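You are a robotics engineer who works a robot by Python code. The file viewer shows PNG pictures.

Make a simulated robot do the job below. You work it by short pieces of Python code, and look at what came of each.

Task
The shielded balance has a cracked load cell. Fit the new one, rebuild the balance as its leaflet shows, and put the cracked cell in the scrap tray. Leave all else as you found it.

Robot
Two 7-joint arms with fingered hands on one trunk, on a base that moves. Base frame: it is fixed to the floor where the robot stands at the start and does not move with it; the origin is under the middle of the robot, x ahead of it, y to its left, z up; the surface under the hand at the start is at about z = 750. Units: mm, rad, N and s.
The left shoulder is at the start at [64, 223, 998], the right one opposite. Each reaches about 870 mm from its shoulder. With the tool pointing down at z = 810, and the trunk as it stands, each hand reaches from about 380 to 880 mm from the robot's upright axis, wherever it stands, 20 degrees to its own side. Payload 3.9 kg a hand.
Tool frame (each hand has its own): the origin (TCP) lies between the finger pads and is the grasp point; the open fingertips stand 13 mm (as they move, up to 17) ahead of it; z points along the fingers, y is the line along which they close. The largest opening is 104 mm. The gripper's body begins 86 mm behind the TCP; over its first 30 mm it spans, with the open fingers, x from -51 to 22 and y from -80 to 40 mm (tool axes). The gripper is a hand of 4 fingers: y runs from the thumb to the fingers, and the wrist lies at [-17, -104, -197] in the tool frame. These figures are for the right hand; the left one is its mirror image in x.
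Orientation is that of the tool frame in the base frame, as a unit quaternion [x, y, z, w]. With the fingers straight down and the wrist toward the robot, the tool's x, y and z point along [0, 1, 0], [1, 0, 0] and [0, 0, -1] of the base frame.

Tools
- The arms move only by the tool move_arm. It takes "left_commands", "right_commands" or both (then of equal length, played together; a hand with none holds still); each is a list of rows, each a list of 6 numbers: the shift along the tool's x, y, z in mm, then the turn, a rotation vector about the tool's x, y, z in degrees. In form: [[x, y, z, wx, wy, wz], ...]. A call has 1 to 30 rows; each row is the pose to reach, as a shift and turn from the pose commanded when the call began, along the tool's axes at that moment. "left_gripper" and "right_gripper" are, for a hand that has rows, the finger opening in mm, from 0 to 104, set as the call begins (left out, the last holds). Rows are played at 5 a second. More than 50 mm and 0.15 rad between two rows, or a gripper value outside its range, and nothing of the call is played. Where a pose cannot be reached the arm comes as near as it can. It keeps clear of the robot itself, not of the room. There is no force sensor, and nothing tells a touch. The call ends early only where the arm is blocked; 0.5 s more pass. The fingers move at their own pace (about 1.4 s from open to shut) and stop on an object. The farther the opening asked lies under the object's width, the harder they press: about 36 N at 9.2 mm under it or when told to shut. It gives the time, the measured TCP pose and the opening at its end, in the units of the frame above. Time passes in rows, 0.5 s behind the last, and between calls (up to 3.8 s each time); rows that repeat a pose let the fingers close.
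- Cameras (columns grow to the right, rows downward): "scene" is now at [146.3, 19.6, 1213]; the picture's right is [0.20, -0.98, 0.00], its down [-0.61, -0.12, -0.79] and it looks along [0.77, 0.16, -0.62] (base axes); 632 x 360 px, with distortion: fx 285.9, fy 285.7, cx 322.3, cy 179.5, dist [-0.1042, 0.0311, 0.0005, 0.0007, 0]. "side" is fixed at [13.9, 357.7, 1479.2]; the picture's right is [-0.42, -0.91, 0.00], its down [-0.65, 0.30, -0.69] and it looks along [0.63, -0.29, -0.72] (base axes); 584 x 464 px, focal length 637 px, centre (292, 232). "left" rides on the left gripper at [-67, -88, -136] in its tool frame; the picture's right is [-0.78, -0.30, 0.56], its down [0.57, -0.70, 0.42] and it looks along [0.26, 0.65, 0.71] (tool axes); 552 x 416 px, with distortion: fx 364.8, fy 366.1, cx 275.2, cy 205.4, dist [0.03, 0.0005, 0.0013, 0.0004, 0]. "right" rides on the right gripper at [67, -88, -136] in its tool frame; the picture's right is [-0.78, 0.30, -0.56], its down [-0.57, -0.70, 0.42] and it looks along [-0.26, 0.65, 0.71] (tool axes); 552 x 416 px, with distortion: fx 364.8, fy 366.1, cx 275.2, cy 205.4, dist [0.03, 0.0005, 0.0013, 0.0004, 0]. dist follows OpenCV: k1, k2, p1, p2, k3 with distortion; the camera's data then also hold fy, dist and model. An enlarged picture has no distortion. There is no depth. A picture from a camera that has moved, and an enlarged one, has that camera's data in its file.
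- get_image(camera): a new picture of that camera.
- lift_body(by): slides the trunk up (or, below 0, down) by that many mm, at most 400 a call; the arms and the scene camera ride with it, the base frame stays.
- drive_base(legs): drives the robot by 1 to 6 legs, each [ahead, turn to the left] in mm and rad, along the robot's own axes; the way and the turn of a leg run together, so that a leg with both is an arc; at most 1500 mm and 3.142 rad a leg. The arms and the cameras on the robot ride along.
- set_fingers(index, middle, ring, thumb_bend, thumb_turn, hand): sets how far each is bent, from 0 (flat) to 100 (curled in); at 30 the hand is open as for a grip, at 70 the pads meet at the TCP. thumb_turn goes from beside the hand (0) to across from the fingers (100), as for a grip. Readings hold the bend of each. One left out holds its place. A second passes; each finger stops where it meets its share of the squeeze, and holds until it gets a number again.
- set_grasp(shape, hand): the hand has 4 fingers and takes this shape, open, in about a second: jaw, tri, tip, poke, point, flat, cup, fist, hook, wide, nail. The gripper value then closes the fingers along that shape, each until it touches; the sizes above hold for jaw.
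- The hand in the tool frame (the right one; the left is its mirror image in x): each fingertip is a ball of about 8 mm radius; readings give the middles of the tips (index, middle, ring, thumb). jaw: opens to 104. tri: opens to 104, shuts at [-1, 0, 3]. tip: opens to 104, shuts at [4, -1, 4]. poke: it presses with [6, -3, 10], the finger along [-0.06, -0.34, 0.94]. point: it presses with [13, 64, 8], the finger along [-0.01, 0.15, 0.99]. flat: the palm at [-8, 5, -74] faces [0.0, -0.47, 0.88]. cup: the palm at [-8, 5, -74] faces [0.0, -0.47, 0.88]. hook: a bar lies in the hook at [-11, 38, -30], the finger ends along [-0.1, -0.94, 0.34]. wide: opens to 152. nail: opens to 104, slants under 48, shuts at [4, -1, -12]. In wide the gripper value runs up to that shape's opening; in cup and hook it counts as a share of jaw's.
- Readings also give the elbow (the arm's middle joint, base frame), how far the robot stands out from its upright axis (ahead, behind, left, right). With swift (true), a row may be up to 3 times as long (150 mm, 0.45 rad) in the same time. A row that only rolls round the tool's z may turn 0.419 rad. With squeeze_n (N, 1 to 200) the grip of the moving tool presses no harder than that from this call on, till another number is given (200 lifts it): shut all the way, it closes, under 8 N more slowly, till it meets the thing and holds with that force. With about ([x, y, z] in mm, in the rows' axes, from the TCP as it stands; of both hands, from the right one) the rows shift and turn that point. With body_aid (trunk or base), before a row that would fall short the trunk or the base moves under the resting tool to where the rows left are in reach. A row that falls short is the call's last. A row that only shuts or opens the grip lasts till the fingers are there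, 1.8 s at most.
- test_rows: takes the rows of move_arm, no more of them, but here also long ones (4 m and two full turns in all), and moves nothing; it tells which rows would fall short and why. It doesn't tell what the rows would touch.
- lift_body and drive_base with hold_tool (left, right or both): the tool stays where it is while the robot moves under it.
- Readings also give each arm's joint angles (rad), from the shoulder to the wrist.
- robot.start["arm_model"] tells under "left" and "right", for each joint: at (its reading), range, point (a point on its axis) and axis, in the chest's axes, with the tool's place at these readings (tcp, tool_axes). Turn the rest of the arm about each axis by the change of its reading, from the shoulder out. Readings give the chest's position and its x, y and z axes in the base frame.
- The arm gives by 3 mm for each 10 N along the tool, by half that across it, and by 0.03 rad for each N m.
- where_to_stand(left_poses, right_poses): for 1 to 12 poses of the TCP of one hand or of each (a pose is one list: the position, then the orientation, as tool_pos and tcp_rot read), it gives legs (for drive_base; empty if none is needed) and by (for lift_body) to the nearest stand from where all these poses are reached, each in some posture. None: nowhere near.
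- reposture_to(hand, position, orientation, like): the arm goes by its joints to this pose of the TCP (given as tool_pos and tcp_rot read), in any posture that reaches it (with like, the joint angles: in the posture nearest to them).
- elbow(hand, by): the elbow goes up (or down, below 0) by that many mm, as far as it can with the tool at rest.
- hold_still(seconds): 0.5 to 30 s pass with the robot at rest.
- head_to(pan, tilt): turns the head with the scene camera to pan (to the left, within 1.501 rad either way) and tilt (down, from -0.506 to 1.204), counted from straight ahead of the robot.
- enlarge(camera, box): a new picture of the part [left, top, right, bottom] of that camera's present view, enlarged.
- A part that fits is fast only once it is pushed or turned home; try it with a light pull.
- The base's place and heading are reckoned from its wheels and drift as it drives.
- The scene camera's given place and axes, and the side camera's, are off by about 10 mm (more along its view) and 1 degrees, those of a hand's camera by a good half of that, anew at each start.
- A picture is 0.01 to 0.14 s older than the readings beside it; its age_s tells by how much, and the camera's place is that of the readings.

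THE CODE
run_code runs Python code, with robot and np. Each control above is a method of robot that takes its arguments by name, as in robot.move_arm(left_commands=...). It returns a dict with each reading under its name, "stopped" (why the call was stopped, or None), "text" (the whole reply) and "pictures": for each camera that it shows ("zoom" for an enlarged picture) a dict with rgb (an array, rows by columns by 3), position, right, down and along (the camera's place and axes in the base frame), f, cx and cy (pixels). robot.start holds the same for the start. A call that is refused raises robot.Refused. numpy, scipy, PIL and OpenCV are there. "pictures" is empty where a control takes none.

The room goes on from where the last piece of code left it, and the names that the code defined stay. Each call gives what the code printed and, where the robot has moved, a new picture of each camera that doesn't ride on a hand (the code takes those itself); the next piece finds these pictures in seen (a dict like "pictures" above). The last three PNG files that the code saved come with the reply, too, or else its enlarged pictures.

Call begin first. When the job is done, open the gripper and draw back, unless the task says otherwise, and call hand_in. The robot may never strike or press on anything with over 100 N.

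Request:
begin()

```text
The code runs in /workdir/runs/start0.
clock: 0.0
left_tool_pos: [347.4, 468.2, 875.1]
left_tcp_rot: [0.707, 0.707, 0.0, 0.0]
left_width: 103.5
left_shape: jaw
left_bend: [30.0, 30.0, 30.0, 30.0, 98.0]
left_fingertips: [[-12.5, 58.2, 3.3], [10.4, 60.2, 4.2], [34.6, 59.7, 0.2], [0.5, -59.8, 0.7]]
left_joint angles: [-0.314, 0.78, 0.925, 2.45, 1.229, -1.78, 0.134]
left_elbow: [4.2, 438.4, 814.3]
right_tool_pos: [605.7, 4.4, 979.3]
right_tcp_rot: [0.707, 0.707, -0.001, 0.0]
right_width: 103.6
right_shape: jaw
right_bend: [30.0, 30.0, 30.0, 30.0, 98.0]
right_fingertips: [[12.0, 59.4, 3.2], [-11.5, 60.5, 2.9], [-35.9, 58.3, 0.6], [1.0, -60.4, 1.0]]
right_joint angles: [1.682, 0.794, -1.059, 1.429, -1.916, 1.532, -2.176]
right_elbow: [353.2, -311.6, 1095.6]
trunk travel left (down, up): [-450.0, 490.0]
robot x, y, heading: [2.0, -0.7, -0.001]
stands out: [682.0, 235.0, 523.0, 385.0]
chest position: [-0.2, -1.1, 998.0]
chest axes: [[1.0, 0.0, -0.0001], [0.0, 1.0, -0.0001], [0.0001, 0.0001, 1.0]]
head pan, tilt: [0.199, 0.667]
at 0 s; pictures: scene, side
```

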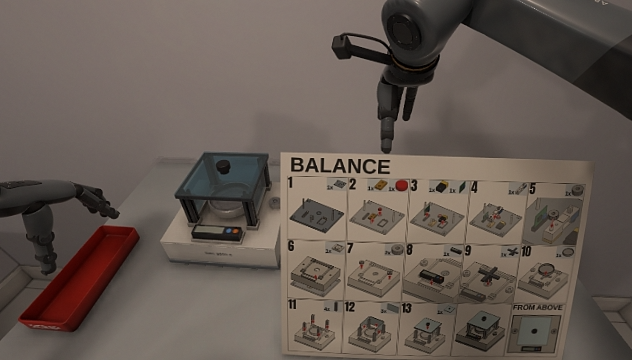

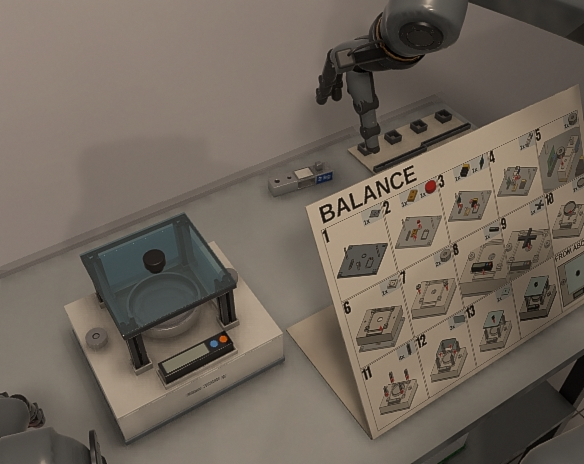

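```python
import os
print(robot.start.keys())
print(robot.start['arm_model'])
from PIL import Image
def save(p,name):
    Image.fromarray(np.asarray(p['rgb']).astype(np.uint8)).save(name)
def zoom(cam,box,name):
    r=robot.enlarge(camera=cam,box=box)
    p=r['pictures']['zoom']; save(p,name); return p
z1=zoom('scene',[280,170,440,270],'z1.png')
z2=zoom('scene',[430,170,600,280],'z2.png')
z3=zoom('scene',[280,235,440,360],'z3.png')
print({k:(v if k!='rgb' else v.shape) for k,v in z1.items()})
```

```text
dict_keys(['stopped', 'text', 'clock', 'left_tool_pos', 'left_tcp_rot', 'left_width', 'left_shape', 'left_bend', 'left_fingertips', 'left_joint angles', 'left_elbow', 'right_tool_pos', 'right_tcp_rot', 'right_width', 'right_shape', 'right_bend', 'right_fingertips', 'right_joint angles', 'right_elbow', 'trunk travel left (down, up)', 'robot x, y, heading', 'stands out', 'chest position', 'chest axes', 'head pan, tilt', 'pictures', 'arm_model'])
{'left': {'at': [-0.31416, 0.77981, 0.92468, 2.45044, 1.22854, -1.78041, 0.13509], 'range': [[-1.15192, 2.96706], [-0.40143, 2.56563], [-2.56563, 2.56563], [0.03491, 2.51327], [-2.86234, 2.86234], [-2.00713, 2.00713], [-3.00197, 3.00197]], 'point': [[69.9, 153.4, 0.1], [63.5, 222.6, 1.1], [39.7, 282.5, -57.0], [4.7, 441.0, -181.6], [86.0, 454.1, -104.1], [243.0, 484.6, 74.6], [276.1, 484.6, 30.7]], 'axis': [[0.0, -0.9553, -0.2956], [0.9511, 0.0914, -0.2951], [0.274, -0.6905, 0.6695], [0.6736, -0.3591, -0.646], [-0.6487, 0.1318, -0.7496], [-0.1076, -0.9909, -0.0811], [-0.602, 0.0, 0.7985]], 'slides': [False, False, False, False, False, False, False], 'tcp': [347.5, 467.8, -122.0], 'tool_axes': [[0.0001, 1.0, 0.0], [1.0, -0.0001, 0.0002], [0.0002, 0.0, -1.0]]}, 'right': {'at': [1.6818, 0.79482, -1.06029, 1.42925, -1.91567, 1.5317, -2.17608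], 'range': [[-1.15192, 2.96706], [-0.40143, 2.56563], [-2.56563, 2.56563], [0.03491, 2.51327], [-2.86234, 2.86234], [-2.00713, 2.00713], [-3.00197, 3.00197]], 'point': [[69.9, -153.7, 0.1], [90.3, -216.4, 21.9], [166.1, -253.3, 42.1], [353.8, -312.8, 97.8], [430.2, -239.4, 137.4], [500.4, -14.0, 179.1], [533.5, -14.0, 135.2]], 'axis': [[0.0, -0.9554, 0.2954], [0.111, -0.2936, -0.9495], [0.8746, -0.4249, 0.2336], [-0.3275, -0.1623, 0.9308], [0.4775, 0.8217, 0.3113], [-0.6567, 0.5691, -0.4949], [0.602, 0.0002, -0.7985]], 'slides': [False, False, False, False, False, False, False], 'tcp': [604.9, 2.9, -17.4], 'tool_axes': [[-0.0001, 1.0, 0.0002], [1.0, 0.0001, 0.0002], [0.0002, 0.0002, -1.0]]}}
{'position': array([ 146.3,   19.6, 1213. ]), 'right': array([ 1.980e-01, -9.802e-01,  1.000e-04]), 'down': array([-0.6059, -0.1225, -0.7861]), 'along': array([ 0.7705,  0.1556, -0.6181]), 'f': 995.7, 'cx': 180.1, 'cy': 33.7, 'age_s': 0.047, 'rgb': (357, 632, 3)}
at 0 s; pictures: z1.png, z2.png, z3.png
```

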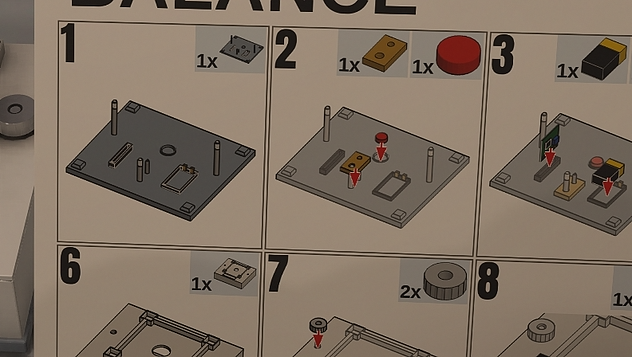

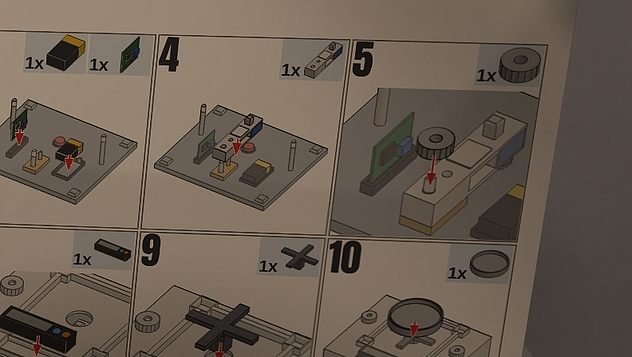

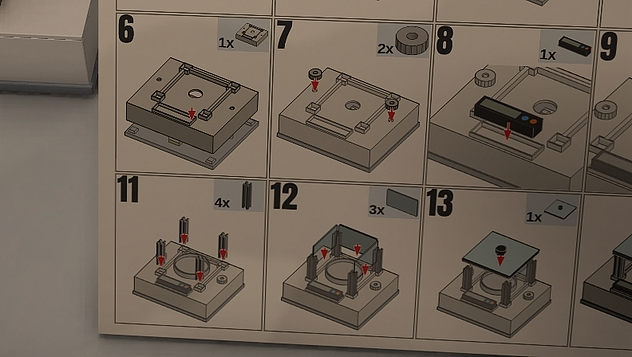

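```python
import cv2
def mosaic(ims,name,cols=2):
    h=max(i.shape[0] for i in ims); w=max(i.shape[1] for i in ims)
    rows=(len(ims)+cols-1)//cols
    M=np.zeros((rows*h,cols*w,3),np.uint8)
    for k,i in enumerate(ims):
        M[(k//cols)*h:(k//cols)*h+i.shape[0],(k%cols)*w:(k%cols)*w+i.shape[1]]=i
    Image.fromarray(M).save(name)
def Z(cam,box):
    return robot.enlarge(camera=cam,box=box)['pictures']['zoom']
def br(i,g=1.6):
    return np.clip(np.asarray(i).astype(float)*g,0,255).astype(np.uint8)
boxes=[[284,174,394,240],[345,174,455,240],[405,174,515,240],[470,178,590,248]]
mosaic([br(Z('scene',b)['rgb']) for b in boxes],'m1.png')
boxes=[[284,238,394,302],[345,238,455,302],[405,240,515,304],[470,243,580,307]]
mosaic([br(Z('scene',b)['rgb']) for b in boxes],'m2.png')
boxes=[[284,296,394,358],[345,298,455,360],[405,298,515,360],[465,298,575,360]]
mosaic([br(Z('scene',b)['rgb']) for b in boxes],'m3.png')
```

```text
at 0 s; pictures: m1.png, m2.png, m3.png
```

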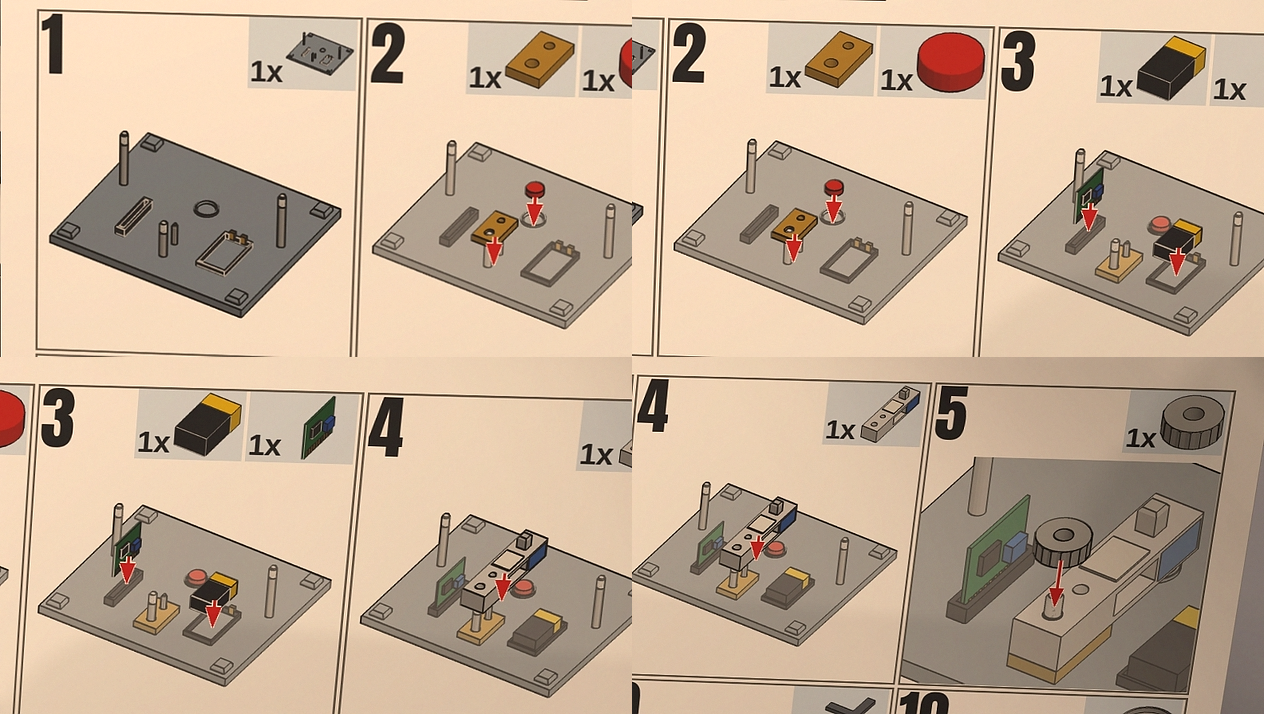

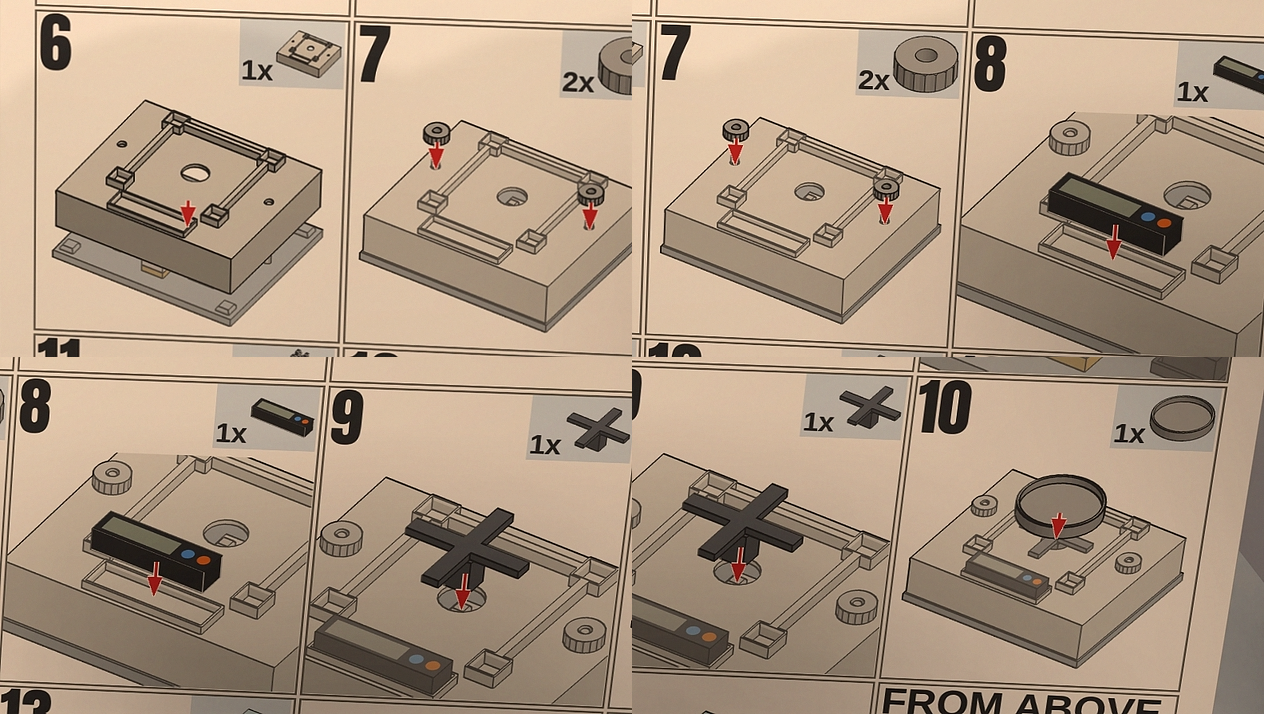

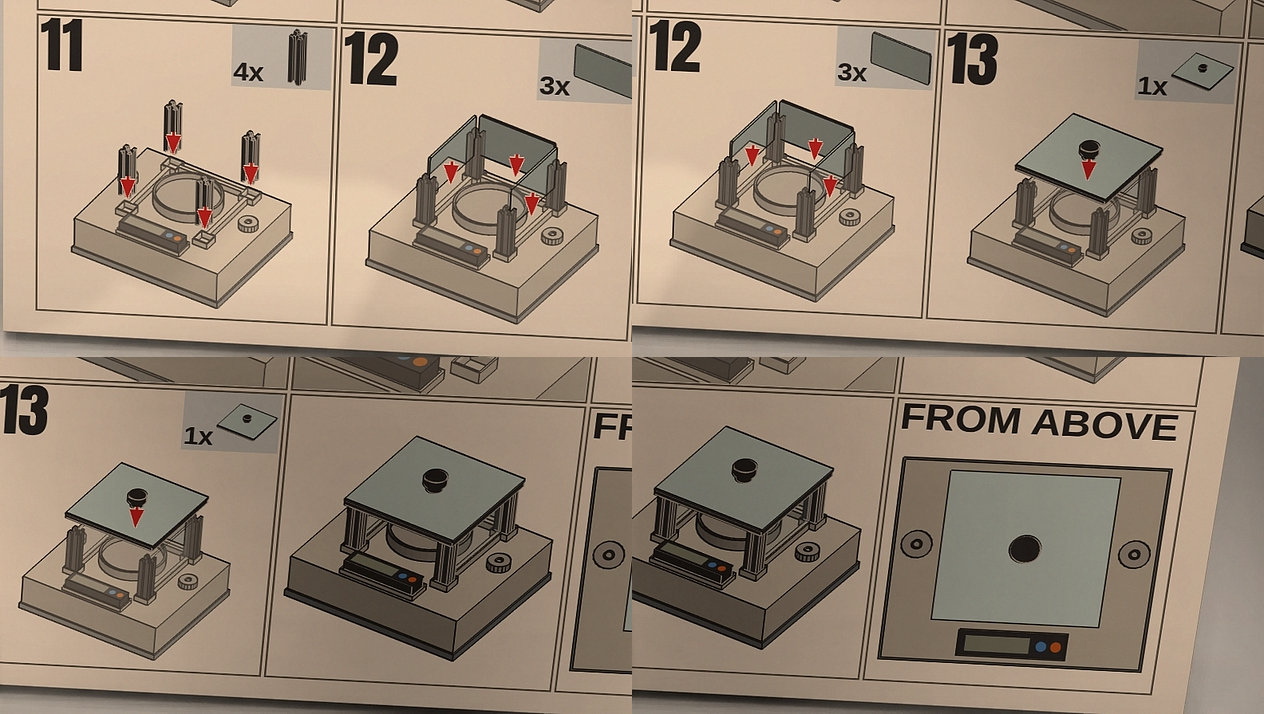

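```python
a=Z('side',[50,200,300,450]); save({'rgb':br(a['rgb'])},'z1.png')
b=Z('side',[250,90,480,230]); save({'rgb':br(b['rgb'])},'z2.png')
c=Z('scene',[150,140,300,280]); save({'rgb':br(c['rgb'])},'z3.png')
print(a['rgb'].shape,b['rgb'].shape,c['rgb'].shape)
```

```text
(464, 584, 3) (464, 584, 3) (357, 632, 3)
at 0 s; pictures: z1.png, z2.png, z3.png
```

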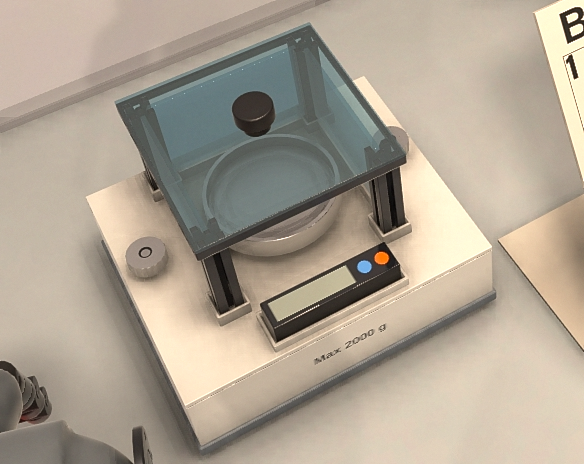

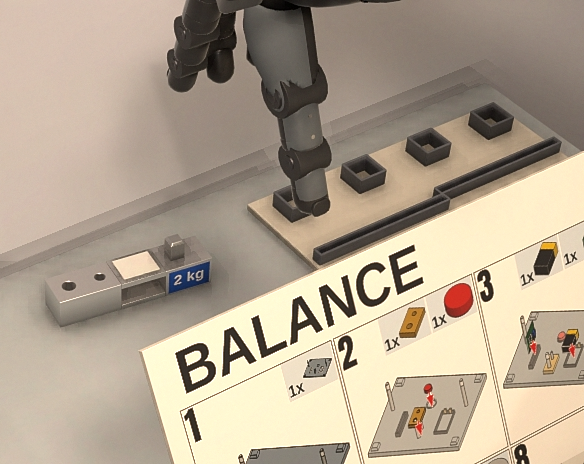

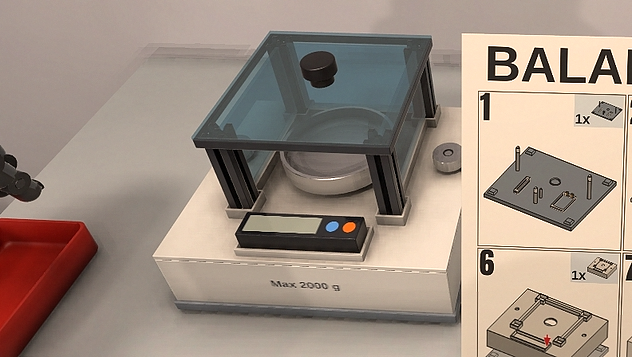

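```python
from scipy.spatial.transform import Rotation as Rot
def G(cam):
    r=robot.get_image(camera=cam); return r['pictures'][cam]
L=G('left'); R=G('right')
print({k:(v if k!='rgb' else v.shape) for k,v in L.items()})
S0=robot.start['pictures']['scene']; D0=robot.start['pictures']['side']
print({k:(v if k!='rgb' else v.shape) for k,v in S0.items()})
print({k:(v if k!='rgb' else v.shape) for k,v in D0.items()})
def ray(p,u,v):
    if 'dist' in p and p['dist'] is not None:
        K=np.array([[p['f'],0,p['cx']],[0,p.get('fy',p['f']),p['cy']],[0,0,1]],float)
        x,y=cv2.undistortPoints(np.array([[[u,v]]],float),K,np.array(p['dist'],float))[0,0]
    else:
        x=(u-p['cx'])/p['f']; y=(v-p['cy'])/p.get('fy',p['f'])
    d=x*np.array(p['right'])+y*np.array(p['down'])+np.array(p['along'])
    return np.array(p['position'],float),d/np.linalg.norm(d)
def onz(p,u,v,z):
    o,d=ray(p,u,v); return o+d*(z-o[2])/d[2]
def proj(p,X):
    X=np.atleast_2d(np.array(X,float))-np.array(p['position'])
    c=np.stack([X@np.array(p['right']),X@np.array(p['down']),X@np.array(p['along'])],1)
    x=c[:,0]/c[:,2]; y=c[:,1]/c[:,2]
    if 'dist' in p and p['dist'] is not None:
        k1,k2,p1,p2,k3=p['dist']; r2=x*x+y*y; f=1+k1*r2+k2*r2*r2+k3*r2**3
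        x,y=x*f+2*p1*x*y+p2*(r2+2*x*x), y*f+p1*(r2+2*y*y)+2*p2*x*y
    return np.stack([p['f']*x+p['cx'],p.get('fy',p['f'])*y+p['cy']],1).squeeze()
def tri(obs):
    A=np.zeros((3,3)); b=np.zeros(3); rs=[]
    for p,u,v in obs:
        o,d=ray(p,u,v); M=np.eye(3)-np.outer(d,d); A+=M; b+=M@o; rs.append((o,M))
    X=np.linalg.solve(A,b)
    return X,[round(float(np.linalg.norm(M@(X-o))),1) for o,M in rs]
np.set_printoptions(precision=2,suppress=True,linewidth=150)
save({'rgb':br(L['rgb'],1.3)},'z1.png'); save({'rgb':br(R['rgb'],1.3)},'z2.png')
print('knob',tri([(a,253,105),(c,318,62)]))
print('orange',tri([(a,381,258),(c,348,227)]))
print('cover FL',tri([(a,181,406),(c,153,257)]))
print('base FL bottom',tri([(a,203,453),(c,177,316)]))
print('nutR',tri([(a,395,135),(c,447,151)]))
for n,uv in dict(BL=(86,197),FR=(492,250),BR=(364,76),nutL=(145,251)).items(): print(n,onz(a,*uv,805))
print('cell',onz(b,60,327,750),onz(b,210,285,750))
print('rack',onz(b,247,208,755),onz(b,493,80,755),onz(b,312,268,755))
print('leaflet',onz(D0,287,329,750),onz(D0,372,440,750),onz(S0,282,354,750),onz(S0,557,358,750))
print('tray',onz(S0,18,322,770),onz(S0,70,326,770),onz(S0,137,228,770),onz(S0,103,225,770))
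print('table',onz(S0,160,163,750),onz(D0,0,275,750),onz(D0,435,100,750),onz(D0,430,452,750),onz(D0,584,355,750))
```

```text
{'position': array([ 258.9,  403.3, 1012. ]), 'right': array([-0.2967, -0.7768, -0.5554]), 'down': array([-0.7017,  0.5718, -0.4249]), 'along': array([ 0.6477,  0.2637, -0.7148]), 'f': 364.8, 'cx': 275.2, 'cy': 205.4, 'fy': 366.1, 'dist': array([0.03  , 0.0005, 0.0013, 0.0004, 0.    ]), 'model': 'radial', 'age_s': 0.047, 'rgb': (416, 552, 3)}
{'position': array([ 146.3,   19.6, 1213. ]), 'right': array([ 1.980e-01, -9.802e-01,  1.000e-04]), 'down': array([-0.6059, -0.1225, -0.7861]), 'along': array([ 0.7705,  0.1556, -0.6181]), 'f': 285.9, 'cx': 322.3, 'cy': 179.5, 'fy': 285.7, 'dist': array([-0.1042,  0.0311,  0.0005,  0.0007,  0.    ]), 'model': 'radial', 'age_s': 0.047, 'rgb': (360, 632, 3)}
{'position': array([  13.9,  357.7, 1479.2]), 'right': array([-0.4193, -0.9078,  0.    ]), 'down': array([-0.6549,  0.3025, -0.6925]), 'along': array([ 0.6287, -0.2904, -0.7214]), 'f': 637.4, 'cx': 292.0, 'cy': 232.0, 'age_s': 0.063, 'rgb': (464, 584, 3)}
knob (array([546.58, 295.04, 902.06]), [2.2, 2.2])
orange (array([458.2 , 246.41, 818.01]), [0.9, 0.9])
cover FL (array([423.4 , 395.04, 790.98]), [2.0, 2.0])
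base FL bottom (array([417.75, 393.26, 728.75]), [4.9, 4.9])
nutR (array([551.65, 200.46, 820.3 ]), [1.7, 1.7])
BL [604.51 416.16 805.  ]
FR [442.3  172.78 805.  ]
BR [632.64 196.57 805.  ]
nutL [541.02 388.49 805.  ]
cell [735.07  58.41 750.  ] [730.58 -50.4  750.  ]
rack [ 787.4  -108.92  755.  ] [ 845.72 -355.92  755.  ] [ 712.04 -118.48  755.  ]
leaflet [483.4  148.46 750.  ] [292.81 122.46 750.  ] [294.17 111.52 750.  ] [ 361.85 -302.56  750.  ]
tray [234.31 541.58 770.  ] [247.69 451.59 770.  ] [455.4  486.86 770.  ] [445.38 570.55 770.  ]
table [706.13 618.68 750.  ] [751.16 496.19 750.  ] [ 859.5  -344.65  750.  ] [250.7   67.26 750.  ] [ 278.48 -194.85  750.  ]
at 0 s; pictures: z1.png, z2.png
```

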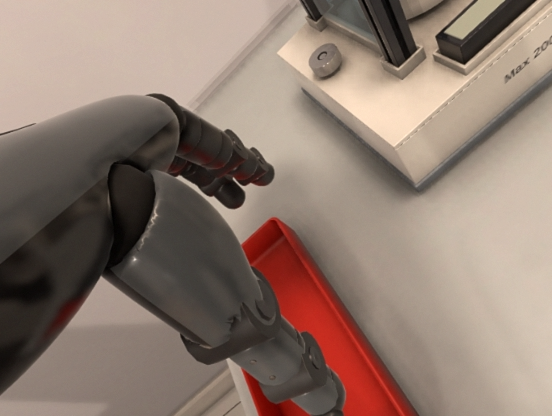

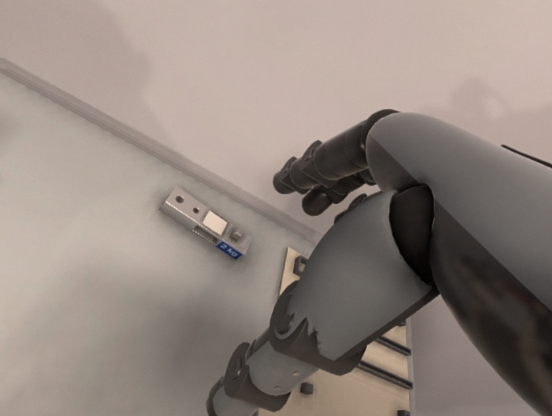

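```python
import time
r=robot.lift_body(by=300)
print(r['text'])
r=robot.head_to(pan=0.15,tilt=0.95)
print(r['text'])
```

```text
clock: 4.2
left_tool_pos: [347.2, 468.8, 1173.5]
left_tcp_rot: [0.707, 0.707, 0.0, 0.0]
left_width: 103.5
left_shape: jaw
left_bend: [30.0, 30.0, 30.0, 30.0, 98.0]
left_fingertips: [[-12.5, 58.2, 3.3], [10.4, 60.2, 4.2], [34.6, 59.7, 0.2], [0.5, -59.8, 0.7]]
left_joint angles: [-0.318, 0.777, 0.922, 2.452, 1.225, -1.777, 0.134]
left_elbow: [3.7, 436.8, 1113.8]
right_tool_pos: [605.6, 2.5, 1277.5]
right_tcp_rot: [0.707, 0.707, -0.001, 0.0]
right_width: 103.6
right_shape: jaw
right_bend: [30.0, 30.0, 30.0, 30.0, 98.0]
right_fingertips: [[12.0, 59.4, 3.2], [-11.5, 60.5, 2.9], [-34.3, 60.4, 0.1], [1.0, -60.4, 1.0]]
right_joint angles: [1.677, 0.794, -1.059, 1.433, -1.918, 1.532, -2.175]
right_elbow: [354.5, -312.8, 1391.5]
trunk travel left (down, up): [-750.0, 190.0]
robot x, y, heading: [2.0, -0.7, -0.001]
stands out: [682.0, 235.0, 523.0, 385.0]
chest position: [0.4, 0.5, 1296.1]
chest axes: [[1.0, 0.0, -0.0002], [0.0, 1.0, -0.0002], [0.0002, 0.0002, 1.0]]
head pan, tilt: [0.199, 0.667]
clock: 5.4
left_tool_pos: [347.4, 466.3, 1174.4]
left_tcp_rot: [0.707, 0.707, 0.0, 0.0]
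left_width: 103.5
left_shape: jaw
left_bend: [30.0, 30.0, 30.0, 30.0, 98.0]
left_fingertips: [[-12.5, 58.2, 3.3], [10.4, 60.2, 4.2], [34.6, 59.7, 0.2], [0.5, -59.8, 0.7]]
left_joint angles: [-0.316, 0.778, 0.923, 2.45, 1.227, -1.778, 0.134]
left_elbow: [4.5, 441.6, 1119.1]
right_tool_pos: [605.3, 4.8, 1279.1]
right_tcp_rot: [0.707, 0.707, -0.001, 0.0]
right_width: 103.6
right_shape: jaw
right_bend: [30.0, 30.0, 30.0, 30.0, 98.0]
right_fingertips: [[12.0, 59.4, 3.2], [-11.5, 60.5, 2.9], [-34.3, 60.4, 0.1], [1.0, -60.4, 1.0]]
right_joint angles: [1.679, 0.794, -1.059, 1.429, -1.918, 1.532, -2.175]
right_elbow: [352.0, -312.0, 1395.8]
trunk travel left (down, up): [-750.0, 190.0]
robot x, y, heading: [2.0, -0.7, -0.001]
stands out: [682.0, 235.0, 523.0, 385.0]
chest position: [0.3, 0.4, 1296.1]
chest axes: [[1.0, 0.0, -0.0002], [0.0, 1.0, -0.0002], [0.0002, 0.0002, 1.0]]
head pan, tilt: [0.152, 0.948]
at 5 s; pictures: scene, side
```

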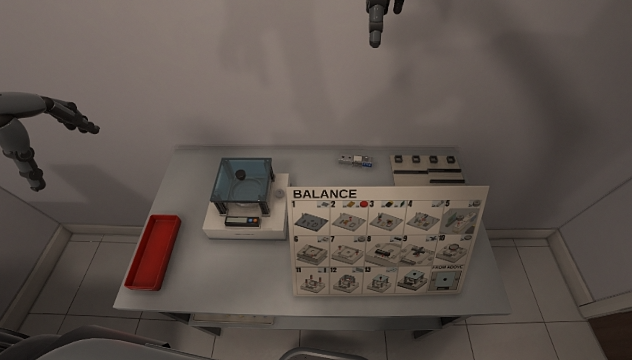

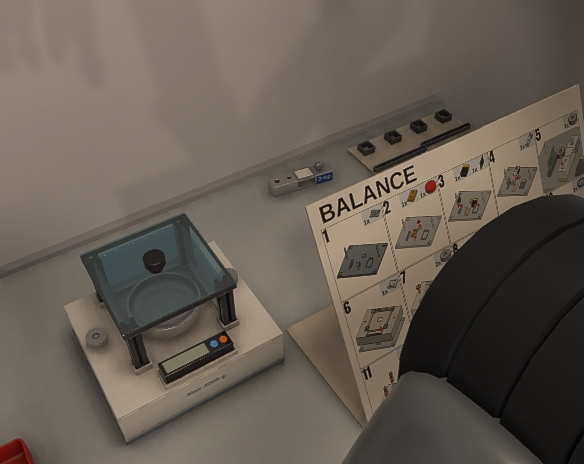

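```python
S1=seen['scene']
a1=Z('scene',[100,130,320,330]); save({'rgb':br(a1['rgb'])},'z1.png')
b1=Z('scene',[320,135,480,210]); save({'rgb':br(b1['rgb'])},'z2.png')
c1=Z('scene',[190,150,300,245]); save({'rgb':br(c1['rgb'])},'z3.png')
for n,uv in dict(FL=(113,307),BL=(175,150),BR=(458,150),FR=(510,315)).items(): print(n,onz(S1,*uv,750))
print('leaflet top',tri([(S1,288,187),(D0,306,205),(S0,280,152)]),tri([(S1,490,186),(D0,579,84),(S0,594,160)]))
```

```text
FL [181.84 557.62 750.  ]
BL [704.28 629.03 750.  ]
BR [ 855.26 -360.04  750.  ]
FR [ 317.26 -429.4   750.  ]
leaflet top (array([ 449.58,  136.23, 1006.83]), [6.2, 5.0, 2.1]) (array([ 505.21, -280.07, 1014.71]), [2.3, 0.6, 2.7])
at 5 s; pictures: z1.png, z2.png, z3.png
```

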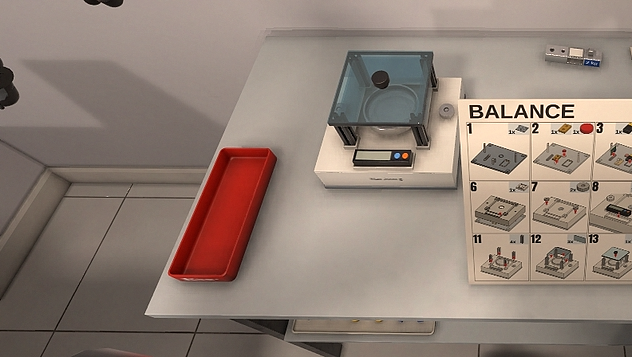

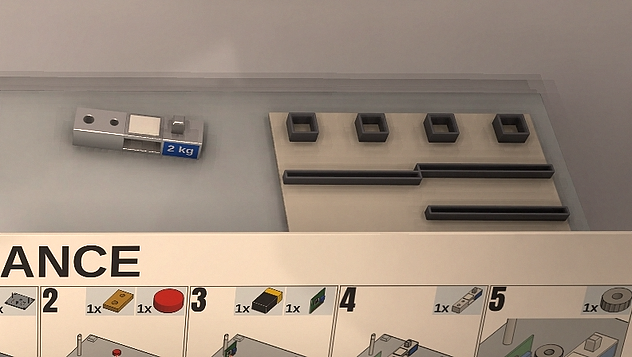

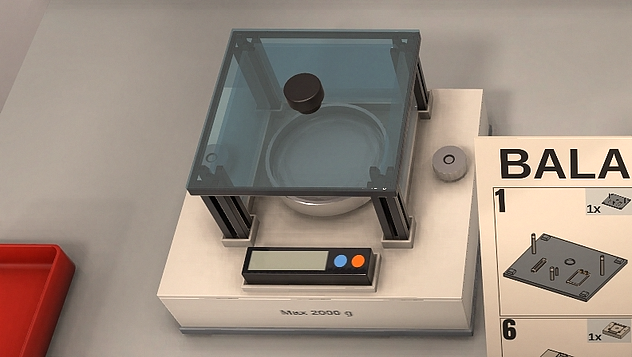

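```python
d=Z('scene',[180,300,290,345]); save({'rgb':br(d['rgb'],2)},'z1.png')
d=Z('scene',[120,270,170,300]); save({'rgb':br(d['rgb'],2)},'z2.png')
r=robot.hold_still(seconds=0.5)
for k,v in r.items():
    if k not in('text','pictures'): print(k,repr(v))
print([m for m in dir(robot) if not m.startswith('_')])
g=robot.get_image(camera='left'); print(g.keys(), g['text'])
print(os.cpu_count())
import scipy; print(scipy.__version__,cv2.__version__)
```

```text
stopped None
clock 6.0
left_tool_pos [347.3, 466.3, 1174.5]
left_tcp_rot [0.707, 0.707, 0.0, 0.0]
left_width 103.5
left_shape 'jaw'
left_bend [30.0, 30.0, 30.0, 30.0, 98.0]
left_fingertips [[-12.5, 58.2, 3.3], [10.4, 60.2, 4.2], [34.6, 59.7, 0.2], [0.5, -59.8, 0.7]]
left_joint angles [-0.316, 0.778, 0.923, 2.45, 1.227, -1.778, 0.134]
left_elbow [4.5, 441.6, 1119.1]
right_tool_pos [605.2, 4.8, 1279.2]
right_tcp_rot [0.707, 0.707, -0.001, 0.0]
right_width 103.6
right_shape 'jaw'
right_bend [30.0, 30.0, 30.0, 30.0, 98.0]
right_fingertips [[12.0, 59.4, 3.2], [-11.5, 60.5, 2.9], [-34.3, 60.4, 0.1], [1.0, -60.4, 1.0]]
right_joint angles [1.679, 0.794, -1.059, 1.429, -1.918, 1.532, -2.175]
right_elbow [352.0, -312.0, 1395.8]
trunk travel left (down, up) [-750.0, 190.0]
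robot x, y, heading [2.0, -0.7, -0.001]
stands out [682.0, 235.0, 523.0, 385.0]
chest position [0.3, 0.4, 1296.1]
chest axes [[1.0, 0.0, -0.0001], [0.0, 1.0, -0.0001], [0.0001, 0.0001, 1.0]]
head pan, tilt [0.152, 0.948]
['Refused', 'start']
dict_keys(['stopped', 'text', 'taken', 'pictures']) taken
2
1.16.1 4.12.0
at 6 s; pictures: scene, side, z1.png, z2.png
```

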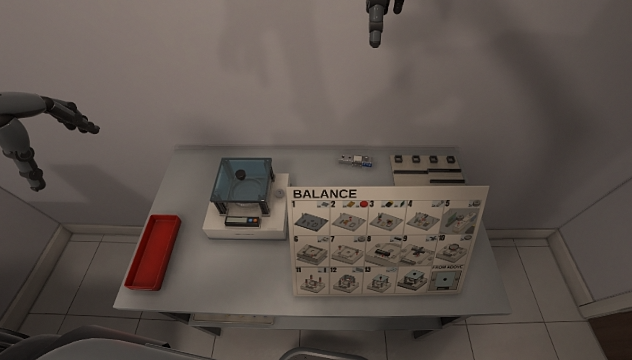

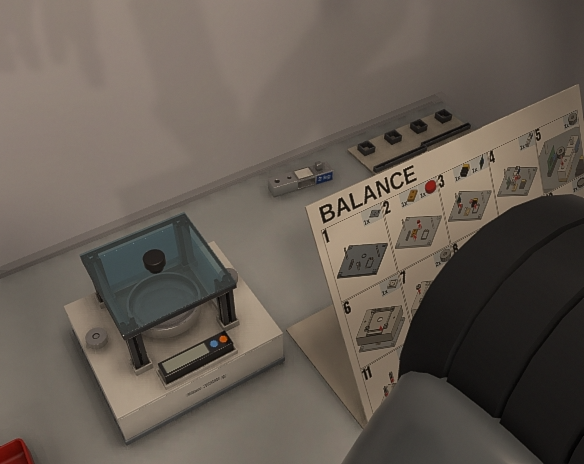

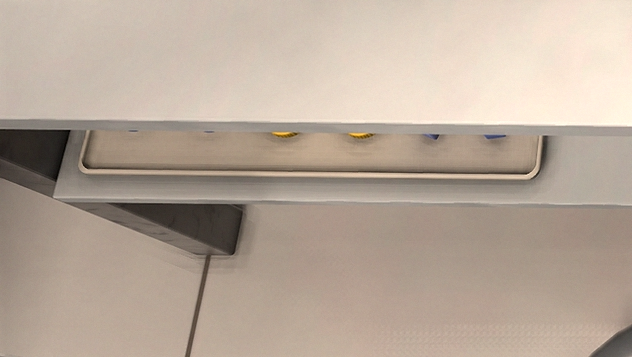

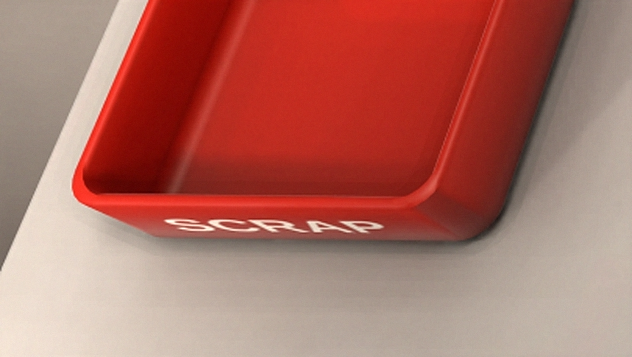

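```python
lib = r'''
import numpy as np, cv2, pickle, time
from PIL import Image, ImageDraw
from scipy.spatial.transform import Rotation as Rot, Slerp
from scipy.optimize import least_squares
A_=np.array
RD=A_([[0,1,0],[1,0,0],[0,0,-1.]])
def Rz(d): return Rot.from_euler('z',d,degrees=True).as_matrix()
def Rx(d): return Rot.from_euler('x',d,degrees=True).as_matrix()
def Ry(d): return Rot.from_euler('y',d,degrees=True).as_matrix()
def ori(yaw,pitch=0,roll=0):
    # yaw: heading of tool y; pitch>0 tips the fingers toward tool +y
    return Rz(yaw)@RD@Rx(-pitch)@Ry(roll)
def rv(R): return Rot.from_matrix(R).as_rotvec()
def ang(R1,R2): return np.linalg.norm(rv(R1.T@R2))
ST={}
CMD={}
def upd(r):
    for k,v in r.items():
        if k not in ('pictures',): ST[k]=v
    return r
def meas(h): return A_(ST[h+'_tool_pos'],float),Rot.from_quat(ST[h+'_tcp_rot']).as_matrix()
def sync(h): CMD[h]=meas(h)
def tips(h,world=True):
    p,R=meas(h); t=A_(ST[h+'_fingertips'],float)
    return t@R.T+p if world else t
def interp(p0,R0,p1,R1,step=25,astep=0.10):
    n=int(max(1,np.ceil(np.linalg.norm(p1-p0)/step-1e-6),np.ceil(ang(R0,R1)/astep-1e-6)))
    w=rv(R0.T@R1)
    return [(p0+(p1-p0)*k/n,R0@Rot.from_rotvec(w*k/n).as_matrix()) for k in range(1,n+1)]
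def rows_of(h,poses):
    p0,R0=CMD[h]
    return [[float(x) for x in list(R0.T@(p-p0))+list(np.degrees(rv(R0.T@R)))] for p,R in poses]
class Halt(Exception): pass
def play(paths,grip=None,**kw):
    # paths: {hand: [(p,R),...]} equal lengths
    n=len(next(iter(paths.values()))); i=0; r=None
    while i<n:
        j=min(n,i+30)
        while j>i+1 and any(max(ang(CMD[h][1],R) for p,R in P[i:j])>2.6 for h,P in paths.items()): j-=1
        a={h+'_commands':rows_of(h,P[i:j]) for h,P in paths.items()}
        if grip and i==0:
            for h,g in grip.items(): a[h+'_gripper']=float(g)
        r=upd(robot.move_arm(**a,**kw))
        if r['stopped']:
            for h in paths: sync(h)
            print('STOPPED',r['stopped']); raise Halt(r['stopped'])
        for h,P in paths.items(): CMD[h]=P[j-1]
        i=j
    return r
def go(h,p=None,R=None,step=25,astep=0.10,grip=None,hold=0,**kw):
    p0,R0=CMD[h]
    p=p0 if p is None else A_(p,float); R=R0 if R is None else R
    P=interp(p0,R0,p,R,step,astep)+[(p,R)]*hold
    return play({h:P},None if grip is None else {h:grip},**kw)
def rel(h,d,**kw): return go(h,CMD[h][0]+A_(d,float),**kw)
def err(h):
    p,R=meas(h); return np.round(p-CMD[h][0],2),np.round(np.degrees(rv(R@CMD[h][1].T)),2)
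def stat(h):
    print(h,'pos',ST[h+'_tool_pos'],'err',*err(h),'w',ST[h+'_width'],'bend',ST[h+'_bend'],'elb',ST[h+'_elbow'],'q',ST[h+'_joint angles'])
def test(h,poses):
    return robot.test_rows(**{h+'_commands':rows_of(h,poses)})['text']
# hand spheres (right hand; mirror x for the left)
HS=A_([[12,59,3,10],[-11,60,4,10],[-35,60,0,10],[0,-60,1,10],[12,62,-30,14],[-11,62,-30,14],[-35,62,-30,14],[0,-55,-30,14],
 [10,45,-65,18],[-35,45,-65,18],[0,-50,-65,22],[0,10,-100,30],[-25,10,-100,30],[0,-50,-105,32],[-25,-50,-105,32],[-15,-55,-140,45],[-17,-80,-170,48],[-17,-104,-197,55],[67,-88,-140,30],[35,-88,-155,30]],float)
def spheres(h,p,R):
    S=HS.copy()
    if h=='left': S[:,0]*=-1
    return S[:,:3]@R.T+p,S[:,3]
def boxd(X,c,Rb,hs):
    q=np.abs((X-c)@Rb)-hs
    return np.linalg.norm(np.maximum(q,0),axis=1)+np.minimum(q.max(1),0)
OBS={}
def clear(h,p,R,skip=()):
    X,rad=spheres(h,A_(p,float),R)
    d={k:float((boxd(X,*b)-rad).min()) for k,b in OBS.items() if k not in skip}
    k=min(d,key=d.get); return d[k],k
def armclear(h):
    p,R=meas(h); w=p+R@A_([17 if h=='left' else -17,-104,-197]); e=A_(ST[h+'_elbow'])
    X=A_([w+(e-w)*t for t in np.linspace(0,1,12)])
    d={k:float((boxd(X,*b)-60).min()) for k,b in OBS.items()}
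    k=min(d,key=d.get); return round(d[k]),k
'''
open('lib1.py','w').write(lib); exec(lib)
TA=7.9
OBS['table']=(A_([515,98,725.]),Rz(TA),A_([268,500,25.]))
OBS['wall']=(A_([515,98,1000.])+Rz(TA)@[268+50,0,0],Rz(TA),A_([50,1500,1000.]))
lt=(A_([449.6,136.2,1010])+A_([505.2,-280,1012]))/2; lb=(A_([293,118,750.])+A_([350,-300,750.]))/2
ax=(lt-lb)/np.linalg.norm(lt-lb); ay=Rz(TA)@[0,1,0]; ay-=ax*(ax@ay); ay/=np.linalg.norm(ay)
OBS['leaf']=((lt+lb)/2,np.stack([ax,ay,np.cross(ax,ay)],1),A_([np.linalg.norm(lt-lb)/2+3,215,4.]))
OBS['bal']=(A_([527,292,785.]),Rz(TA),A_([100,118,35.]))
OBS['shield']=(A_([547,295,850.]),Rz(TA),A_([72,72,55.]))
OBS['tray']=(A_([345,512,765.]),Rz(TA),A_([115,50,18.]))
upd(robot.lift_body(by=-130)); upd(robot.hold_still(seconds=1))
for h in('left','right'): sync(h); CMD[h]=(CMD[h][0],RD.copy()); stat(h); print(clear(h,*CMD[h]),armclear(h))
print(test('left',[(A_([400,330,1000.]),ori(-30))]))
print(test('left',[(A_([400,330,1000.]),ori(-30)),(A_([540,390,820.]),ori(-90))]))
```

```text
left pos [348.0, 467.3, 1045.0] err [0. 0. 0.] [0. 0. 0.] w 103.5 bend [30.0, 30.0, 30.0, 30.0, 98.0] elb [3.3, 442.3, 983.9] q [-0.314, 0.782, 0.925, 2.45, 1.23, -1.78, 0.136]
(168.89122135048706, 'shield') (242, 'table')
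right pos [605.6, 4.1, 1150.0] err [0. 0. 0.] [-0.08  0.08  0.  ] w 103.6 bend [30.0, 30.0, 30.0, 30.0, 98.0] elb [352.8, -310.6, 1263.5] q [1.684, 0.796, -1.063, 1.428, -1.913, 1.531, -2.176]
(114.10496423027641, 'wall') (230, 'leaf')
every row is in reach
left fingertips at the last pose, as now bent (base frame): [[445.0, 291.0, 997.0], [457.0, 310.0, 996.0], [469.0, 331.0, 1000.0], [348.0, 361.0, 999.0]]
every row is in reach
left fingertips at the last pose, as now bent (base frame): [[528.0, 332.0, 817.0], [551.0, 331.0, 816.0], [575.0, 331.0, 820.0], [540.0, 451.0, 819.0]]
at 9 s; pictures: scene, side
```

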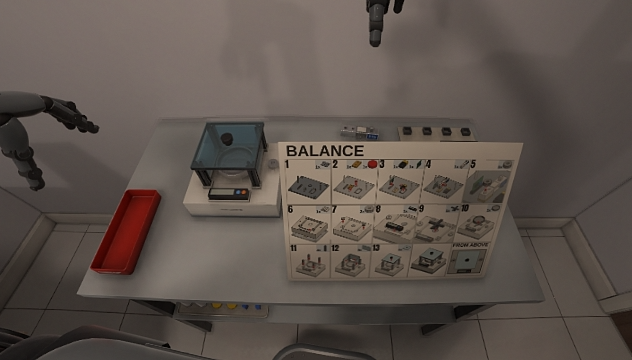

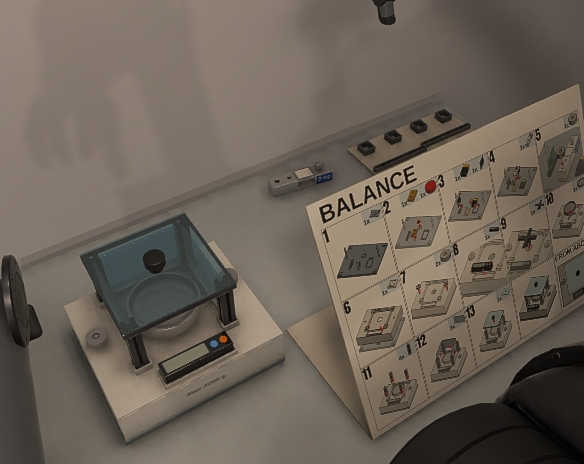

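```python
lib2=r'''
AM=robot.start['arm_model']
def fk(h,q,chest=None):
    m=AM[h]; R=np.eye(3); t=np.zeros(3); pts=[]
    for i in range(7):
        a=A_(m['axis'][i]); a=a/np.linalg.norm(a); c=A_(m['point'][i])
        pts.append(R@c+t)
        Ri=Rot.from_rotvec(a*(q[i]-m['at'][i])).as_matrix()
        t=R@(c-Ri@c)+t; R=R@Ri
    p=R@A_(m['tcp'])+t; Rt=R@A_(m['tool_axes']).T
    C=A_(ST['chest axes']).T; c0=A_(ST['chest position'] if chest is None else chest,float)
    return C@p+c0,C@Rt,A_(pts)@C.T+c0
def ik(h,p,R,q0=None,chest=None,w=0.5):
    q0=A_(ST[h+'_joint angles'] if q0 is None else q0,float); rg=A_(AM[h]['range'])
    lo,hi=rg[:,0]+0.03,rg[:,1]-0.03
    def f(q):
        a,b,_=fk(h,q,chest); return np.r_[a-p,200*rv(b@R.T),w*(q-q0)]
    s=least_squares(f,np.clip(q0,lo+1e-4,hi-1e-4),bounds=(lo,hi),max_nfev=60)
    return s.x,np.linalg.norm(s.fun[:6])
CAMT={'left':(A_([-67,-88,-136.]),A_([[-0.7768,-0.2967,0.5554],[0.5718,-0.7017,0.4249],[0.2637,0.6477,0.7148]]).T)}
CAMT['right']=(A_([67,-88,-136.]),A_([[-0.7768,0.2967,-0.5554],[-0.5718,-0.7017,0.4249],[-0.2637,0.6477,0.7148]]).T)
def camat(h,p,R):
    t,Rc=CAMT[h]; Rw=R@Rc
    return dict(position=A_(p)+R@t,right=Rw[:,0],down=Rw[:,1],along=Rw[:,2],f=364.8,fy=366.1,cx=275.2,cy=205.4,dist=[0.03,0.0005,0.0013,0.0004,0])
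def lookpose(h,X,R,uv,d):
    # TCP position so that X appears at pixel uv at distance d
    c=camat(h,np.zeros(3),R); o,dr=ray(c,*uv); return A_(X,float)-o-dr*d
def pathclear(h,p,R,skip=(),start=None):
    P=interp(*(start or CMD[h]),A_(p,float),R,10,0.05)
    return min((clear(h,a,b,skip) for a,b in P),key=lambda x:x[0])
'''
open('lib2.py','w').write(lib2); exec(lib2)
print(fk('left',ST['left_joint angles'])[0],fk('right',ST['right_joint angles'])[0])
OR=A_([458,246,818.])
R=ori(-20); p=lookpose('left',OR,R,(400,200),280); print(p,pathclear('left',p,R),ik('left',p,R),test('left',[(p,R)]))
if pathclear('left',p,R)[0]>30:
    go('left',p,R); stat('left'); print(armclear('left'))
    L=G('left'); save({'rgb':br(L['rgb'],1.3)},'z1.png')
```

```text
[ 347.33  467.79 1045.63] [ 604.66    2.58 1150.01]
[425.76 331.72 919.92] (0.916632441022557, 'shield') (array([-0.27,  0.72,  0.27,  2.45,  0.91, -1.45,  0.04]), np.float64(0.0014983617984895938)) every row is in reach
left fingertips at the last pose, as now bent (base frame): [[477.0, 301.0, 917.0], [486.0, 322.0, 916.0], [494.0, 345.0, 920.0], [369.0, 353.0, 919.0]]
at 9 s; pictures: scene, side
```

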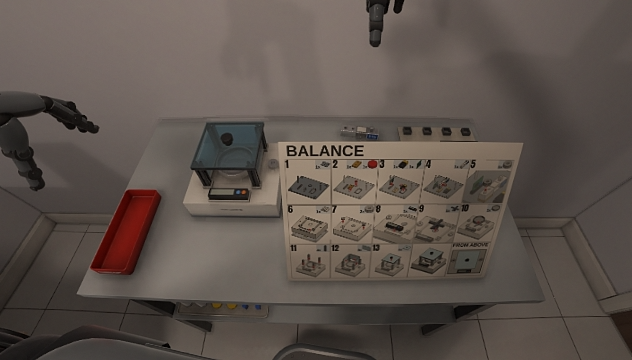

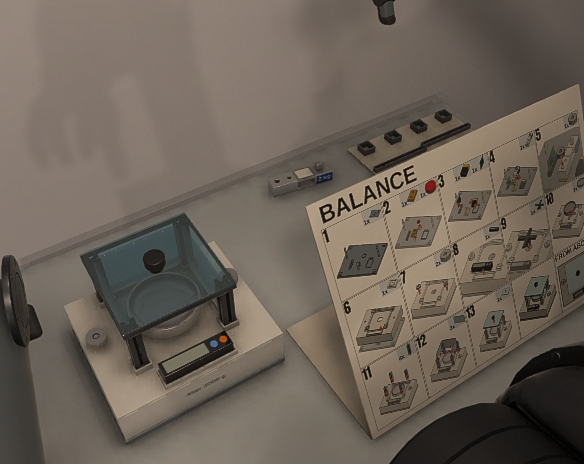

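```python
rng=np.random.default_rng(0)
def seg_blocked(a,b,keys):
    X=A_([a+(b-a)*t for t in np.linspace(0,0.93,25)])
    return any(boxd(X,*OBS[k]).min()<3 for k in keys)
cands=[]
for k in range(6000):
    R=ori(rng.uniform(-85,30),rng.uniform(-35,25),rng.uniform(-22,22))
    uv=(rng.uniform(310,520),rng.uniform(30,380)); d=rng.uniform(190,400)
    if uv[0]<300+ (uv[1]-150)*0.35: continue
    p=lookpose('left',OR,R,uv,d)
    if clear('left',p,R)[0]<35: continue
    c=camat('left',p,R)
    if seg_blocked(c['position'],OR,['leaf','shield']): continue
    dd=(c['position']-OR)/d
    if dd[2]<0.5: continue
    w=p+R@[17,-104,-197]
    if np.linalg.norm(w-[64,223,1167])<270 or w[0]<230: continue
    cands.append((p,R,uv,d))
print(len(cands))
# farthest point sampling
F=A_([np.r_[rv(RD.T@R)*2,A_(uv)/200,d/120] for p,R,uv,d in cands])
sel=[int(np.argmin(np.linalg.norm(F-F.mean(0),axis=1)))]
while len(sel)<26:
    dm=np.min([np.linalg.norm(F-F[s],axis=1) for s in sel],0); sel.append(int(np.argmax(dm)))
good=[]
for s in sel:
    p,R,uv,d=cands[s]; q,e=ik('left',p,R)
    el=fk('left',q)[2][3]
    print(p,np.round(uv),round(d),round(e,1),q,el)
    if e<1: good.append(cands[s])
p,R,uv,d=good[0]
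print(pathclear('left',p,R))
if pathclear('left',p,R)[0]>25:
    go('left',p,R); stat('left'); print(armclear('left'))
    L=G('left'); save({'rgb':br(L['rgb'],1.3)},'z1.png'); print(uv)
```

```text
1331
[421.69 362.26 997.87] [403. 172.] 362 0.0 [-0.06  0.95  0.42  2.35  1.28 -1.74 -0.04] [  82.03  465.87 1008.1 ]
[376.12 380.52 933.99] [486. 149.] 309 0.0 [-0.16  0.85  0.38  2.29  1.13 -1.98  0.98] [ 55.87 447.9  983.66]
[ 512.67  382.89 1046.1 ] [340.  49.] 394 0.0 [ 0.44  1.05  0.04  2.09  1.24 -1.93 -1.03] [ 194.41  464.77 1058.24]
[477.55 278.08 981.4 ] [475. 357.] 297 0.0 [ 0.19  0.5   0.46  2.04  1.63 -1.83 -0.94] [153.33 369.34 929.54]
[ 456.63  240.96 1043.53] [515. 379.] 349 36.4 [ 0.7   1.18 -0.69  2.48  0.54 -1.98  1.28] [ 227.45  464.33 1103.67]
[530.23 154.78 943.99] [491. 342.] 297 0.0 [ 0.72  0.65 -0.56  1.98  0.94 -1.9  -0.3 ] [ 284.45  359.03 1013.89]
[526.39 482.53 908.91] [368.  72.] 389 0.0 [ 0.52  0.85  0.27  1.17  1.39 -1.98 -1.34] [ 226.17  430.46 1029.48]
[509.37 355.71 973.67] [479. 338.] 330 0.0 [ 0.18  0.76  0.27  2.07  1.05 -1.72  0.43] [146.9  424.7  971.72]
[486.51 369.2  986.82] [462. 335.] 350 0.0 [ 0.14  0.58  0.6   1.92  1.54 -1.72 -0.4 ] [135.42 394.43 941.32]
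[ 423.24  185.75 1025.23] [349. 219.] 383 0.0 [ 1.2   1.26 -0.95  2.4   1.45 -1.98  1.59] [ 269.05  446.51 1196.8 ]
[478.59 275.37 954.96] [500. 312.] 258 0.0 [ 0.05 -0.15  0.16  2.48  0.21 -1.66 -0.75] [113.36 184.23 882.37]
[355.33 502.61 918.93] [501.  40.] 391 0.0 [-0.24  0.8   0.69  1.98  1.31 -1.82 -0.02] [ 27.79 442.7  981.23]
[484.9  459.83 906.03] [510.  80.] 329 0.0 [-0.04  0.59  0.64  1.84  1.46 -1.51 -1.03] [ 82.62 399.4  936.61]
[ 524.57  248.98 1026.29] [358. 261.] 385 0.0 [ 1.    0.98 -0.56  1.63  1.72 -1.98 -0.4 ] [ 297.27  414.3  1125.78]
[347.9  343.07 953.79] [325.  38.] 311 0.0 [-1.02  1.82  0.91  2.48  1.45 -1.35  0.66] [  69.86  500.26 1252.36]
[ 529.87  375.09 1003.68] [511.  60.] 329 0.0 [ 0.28  0.98  0.09  2.11  1.08 -1.66 -0.58] [ 164.66  459.26 1024.57]
[592.54 189.08 973.86] [437. 374.] 357 0.1 [ 1.17  0.83 -0.95  1.58  1.2  -1.83  0.63] [ 336.55  364.13 1134.73]
[ 467.06  285.39 1076.68] [492. 258.] 395 0.0 [ 0.29  0.86  0.37  2.31  1.53 -1.79 -0.68] [ 169.89  443.69 1004.47]
[427.97 330.41 991.97] [502. 162.] 307 9.1 [ 0.13  0.86 -0.06  2.48  0.51 -1.98  0.42] [132.96 439.88 983.68]
[ 530.64  297.66 1044.74] [423. 351.] 394 0.0 [ 0.64  0.81  0.14  1.58  1.72 -1.98 -0.48] [ 255.46  414.75 1040.27]
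[355.65 295.51 931.68] [311. 158.] 315 17.5 [-0.14  0.55  0.3   2.48  0.97 -1.98  0.56] [ 57.14 382.85 924.84]
[ 411.14  406.03 1038.02] [347.  33.] 393 0.0 [ 0.08  1.25  0.28  2.32  1.31 -1.92 -0.24] [ 113.4   499.03 1086.43]
[ 457.69  270.34 1073.75] [510. 343.] 386 15.4 [-1.12  1.82  1.27  2.48  1.24 -0.98  0.78] [  66.04  497.72 1261.7 ]
[ 526.76  182.68 1046.66] [461. 373.] 387 0.0 [ 0.75  0.82 -0.29  2.07  1.21 -1.86  0.09] [ 278.46  401.87 1054.46]
[392.1  304.55 943.01] [326. 220.] 319 15.4 [-1.12  1.62  0.91  2.48  1.58 -0.73 -0.44] [  14.77  503.92 1227.01]
[351.2  266.21 918.55] [318.  66.] 261 1.0 [ 0.32  1.28 -0.42  2.48  1.24 -1.98  1.38] [ 154.94  491.09 1089.21]
(69.57391958413541, 'shield')
left pos [422.3, 362.6, 997.1] err [ 0.61  0.34 -0.77] [ 0.02 -0.04  0.03] w 103.5 bend [30.0, 30.0, 30.0, 30.0, 98.0] elb [66.8, 484.2, 1039.5] q [-0.141, 1.072, 0.442, 2.358, 1.354, -1.625, -0.016]
(245, 'tray')
(402.64253630161056, 172.4029215175546)
at 11 s; pictures: scene, side, z1.png
```

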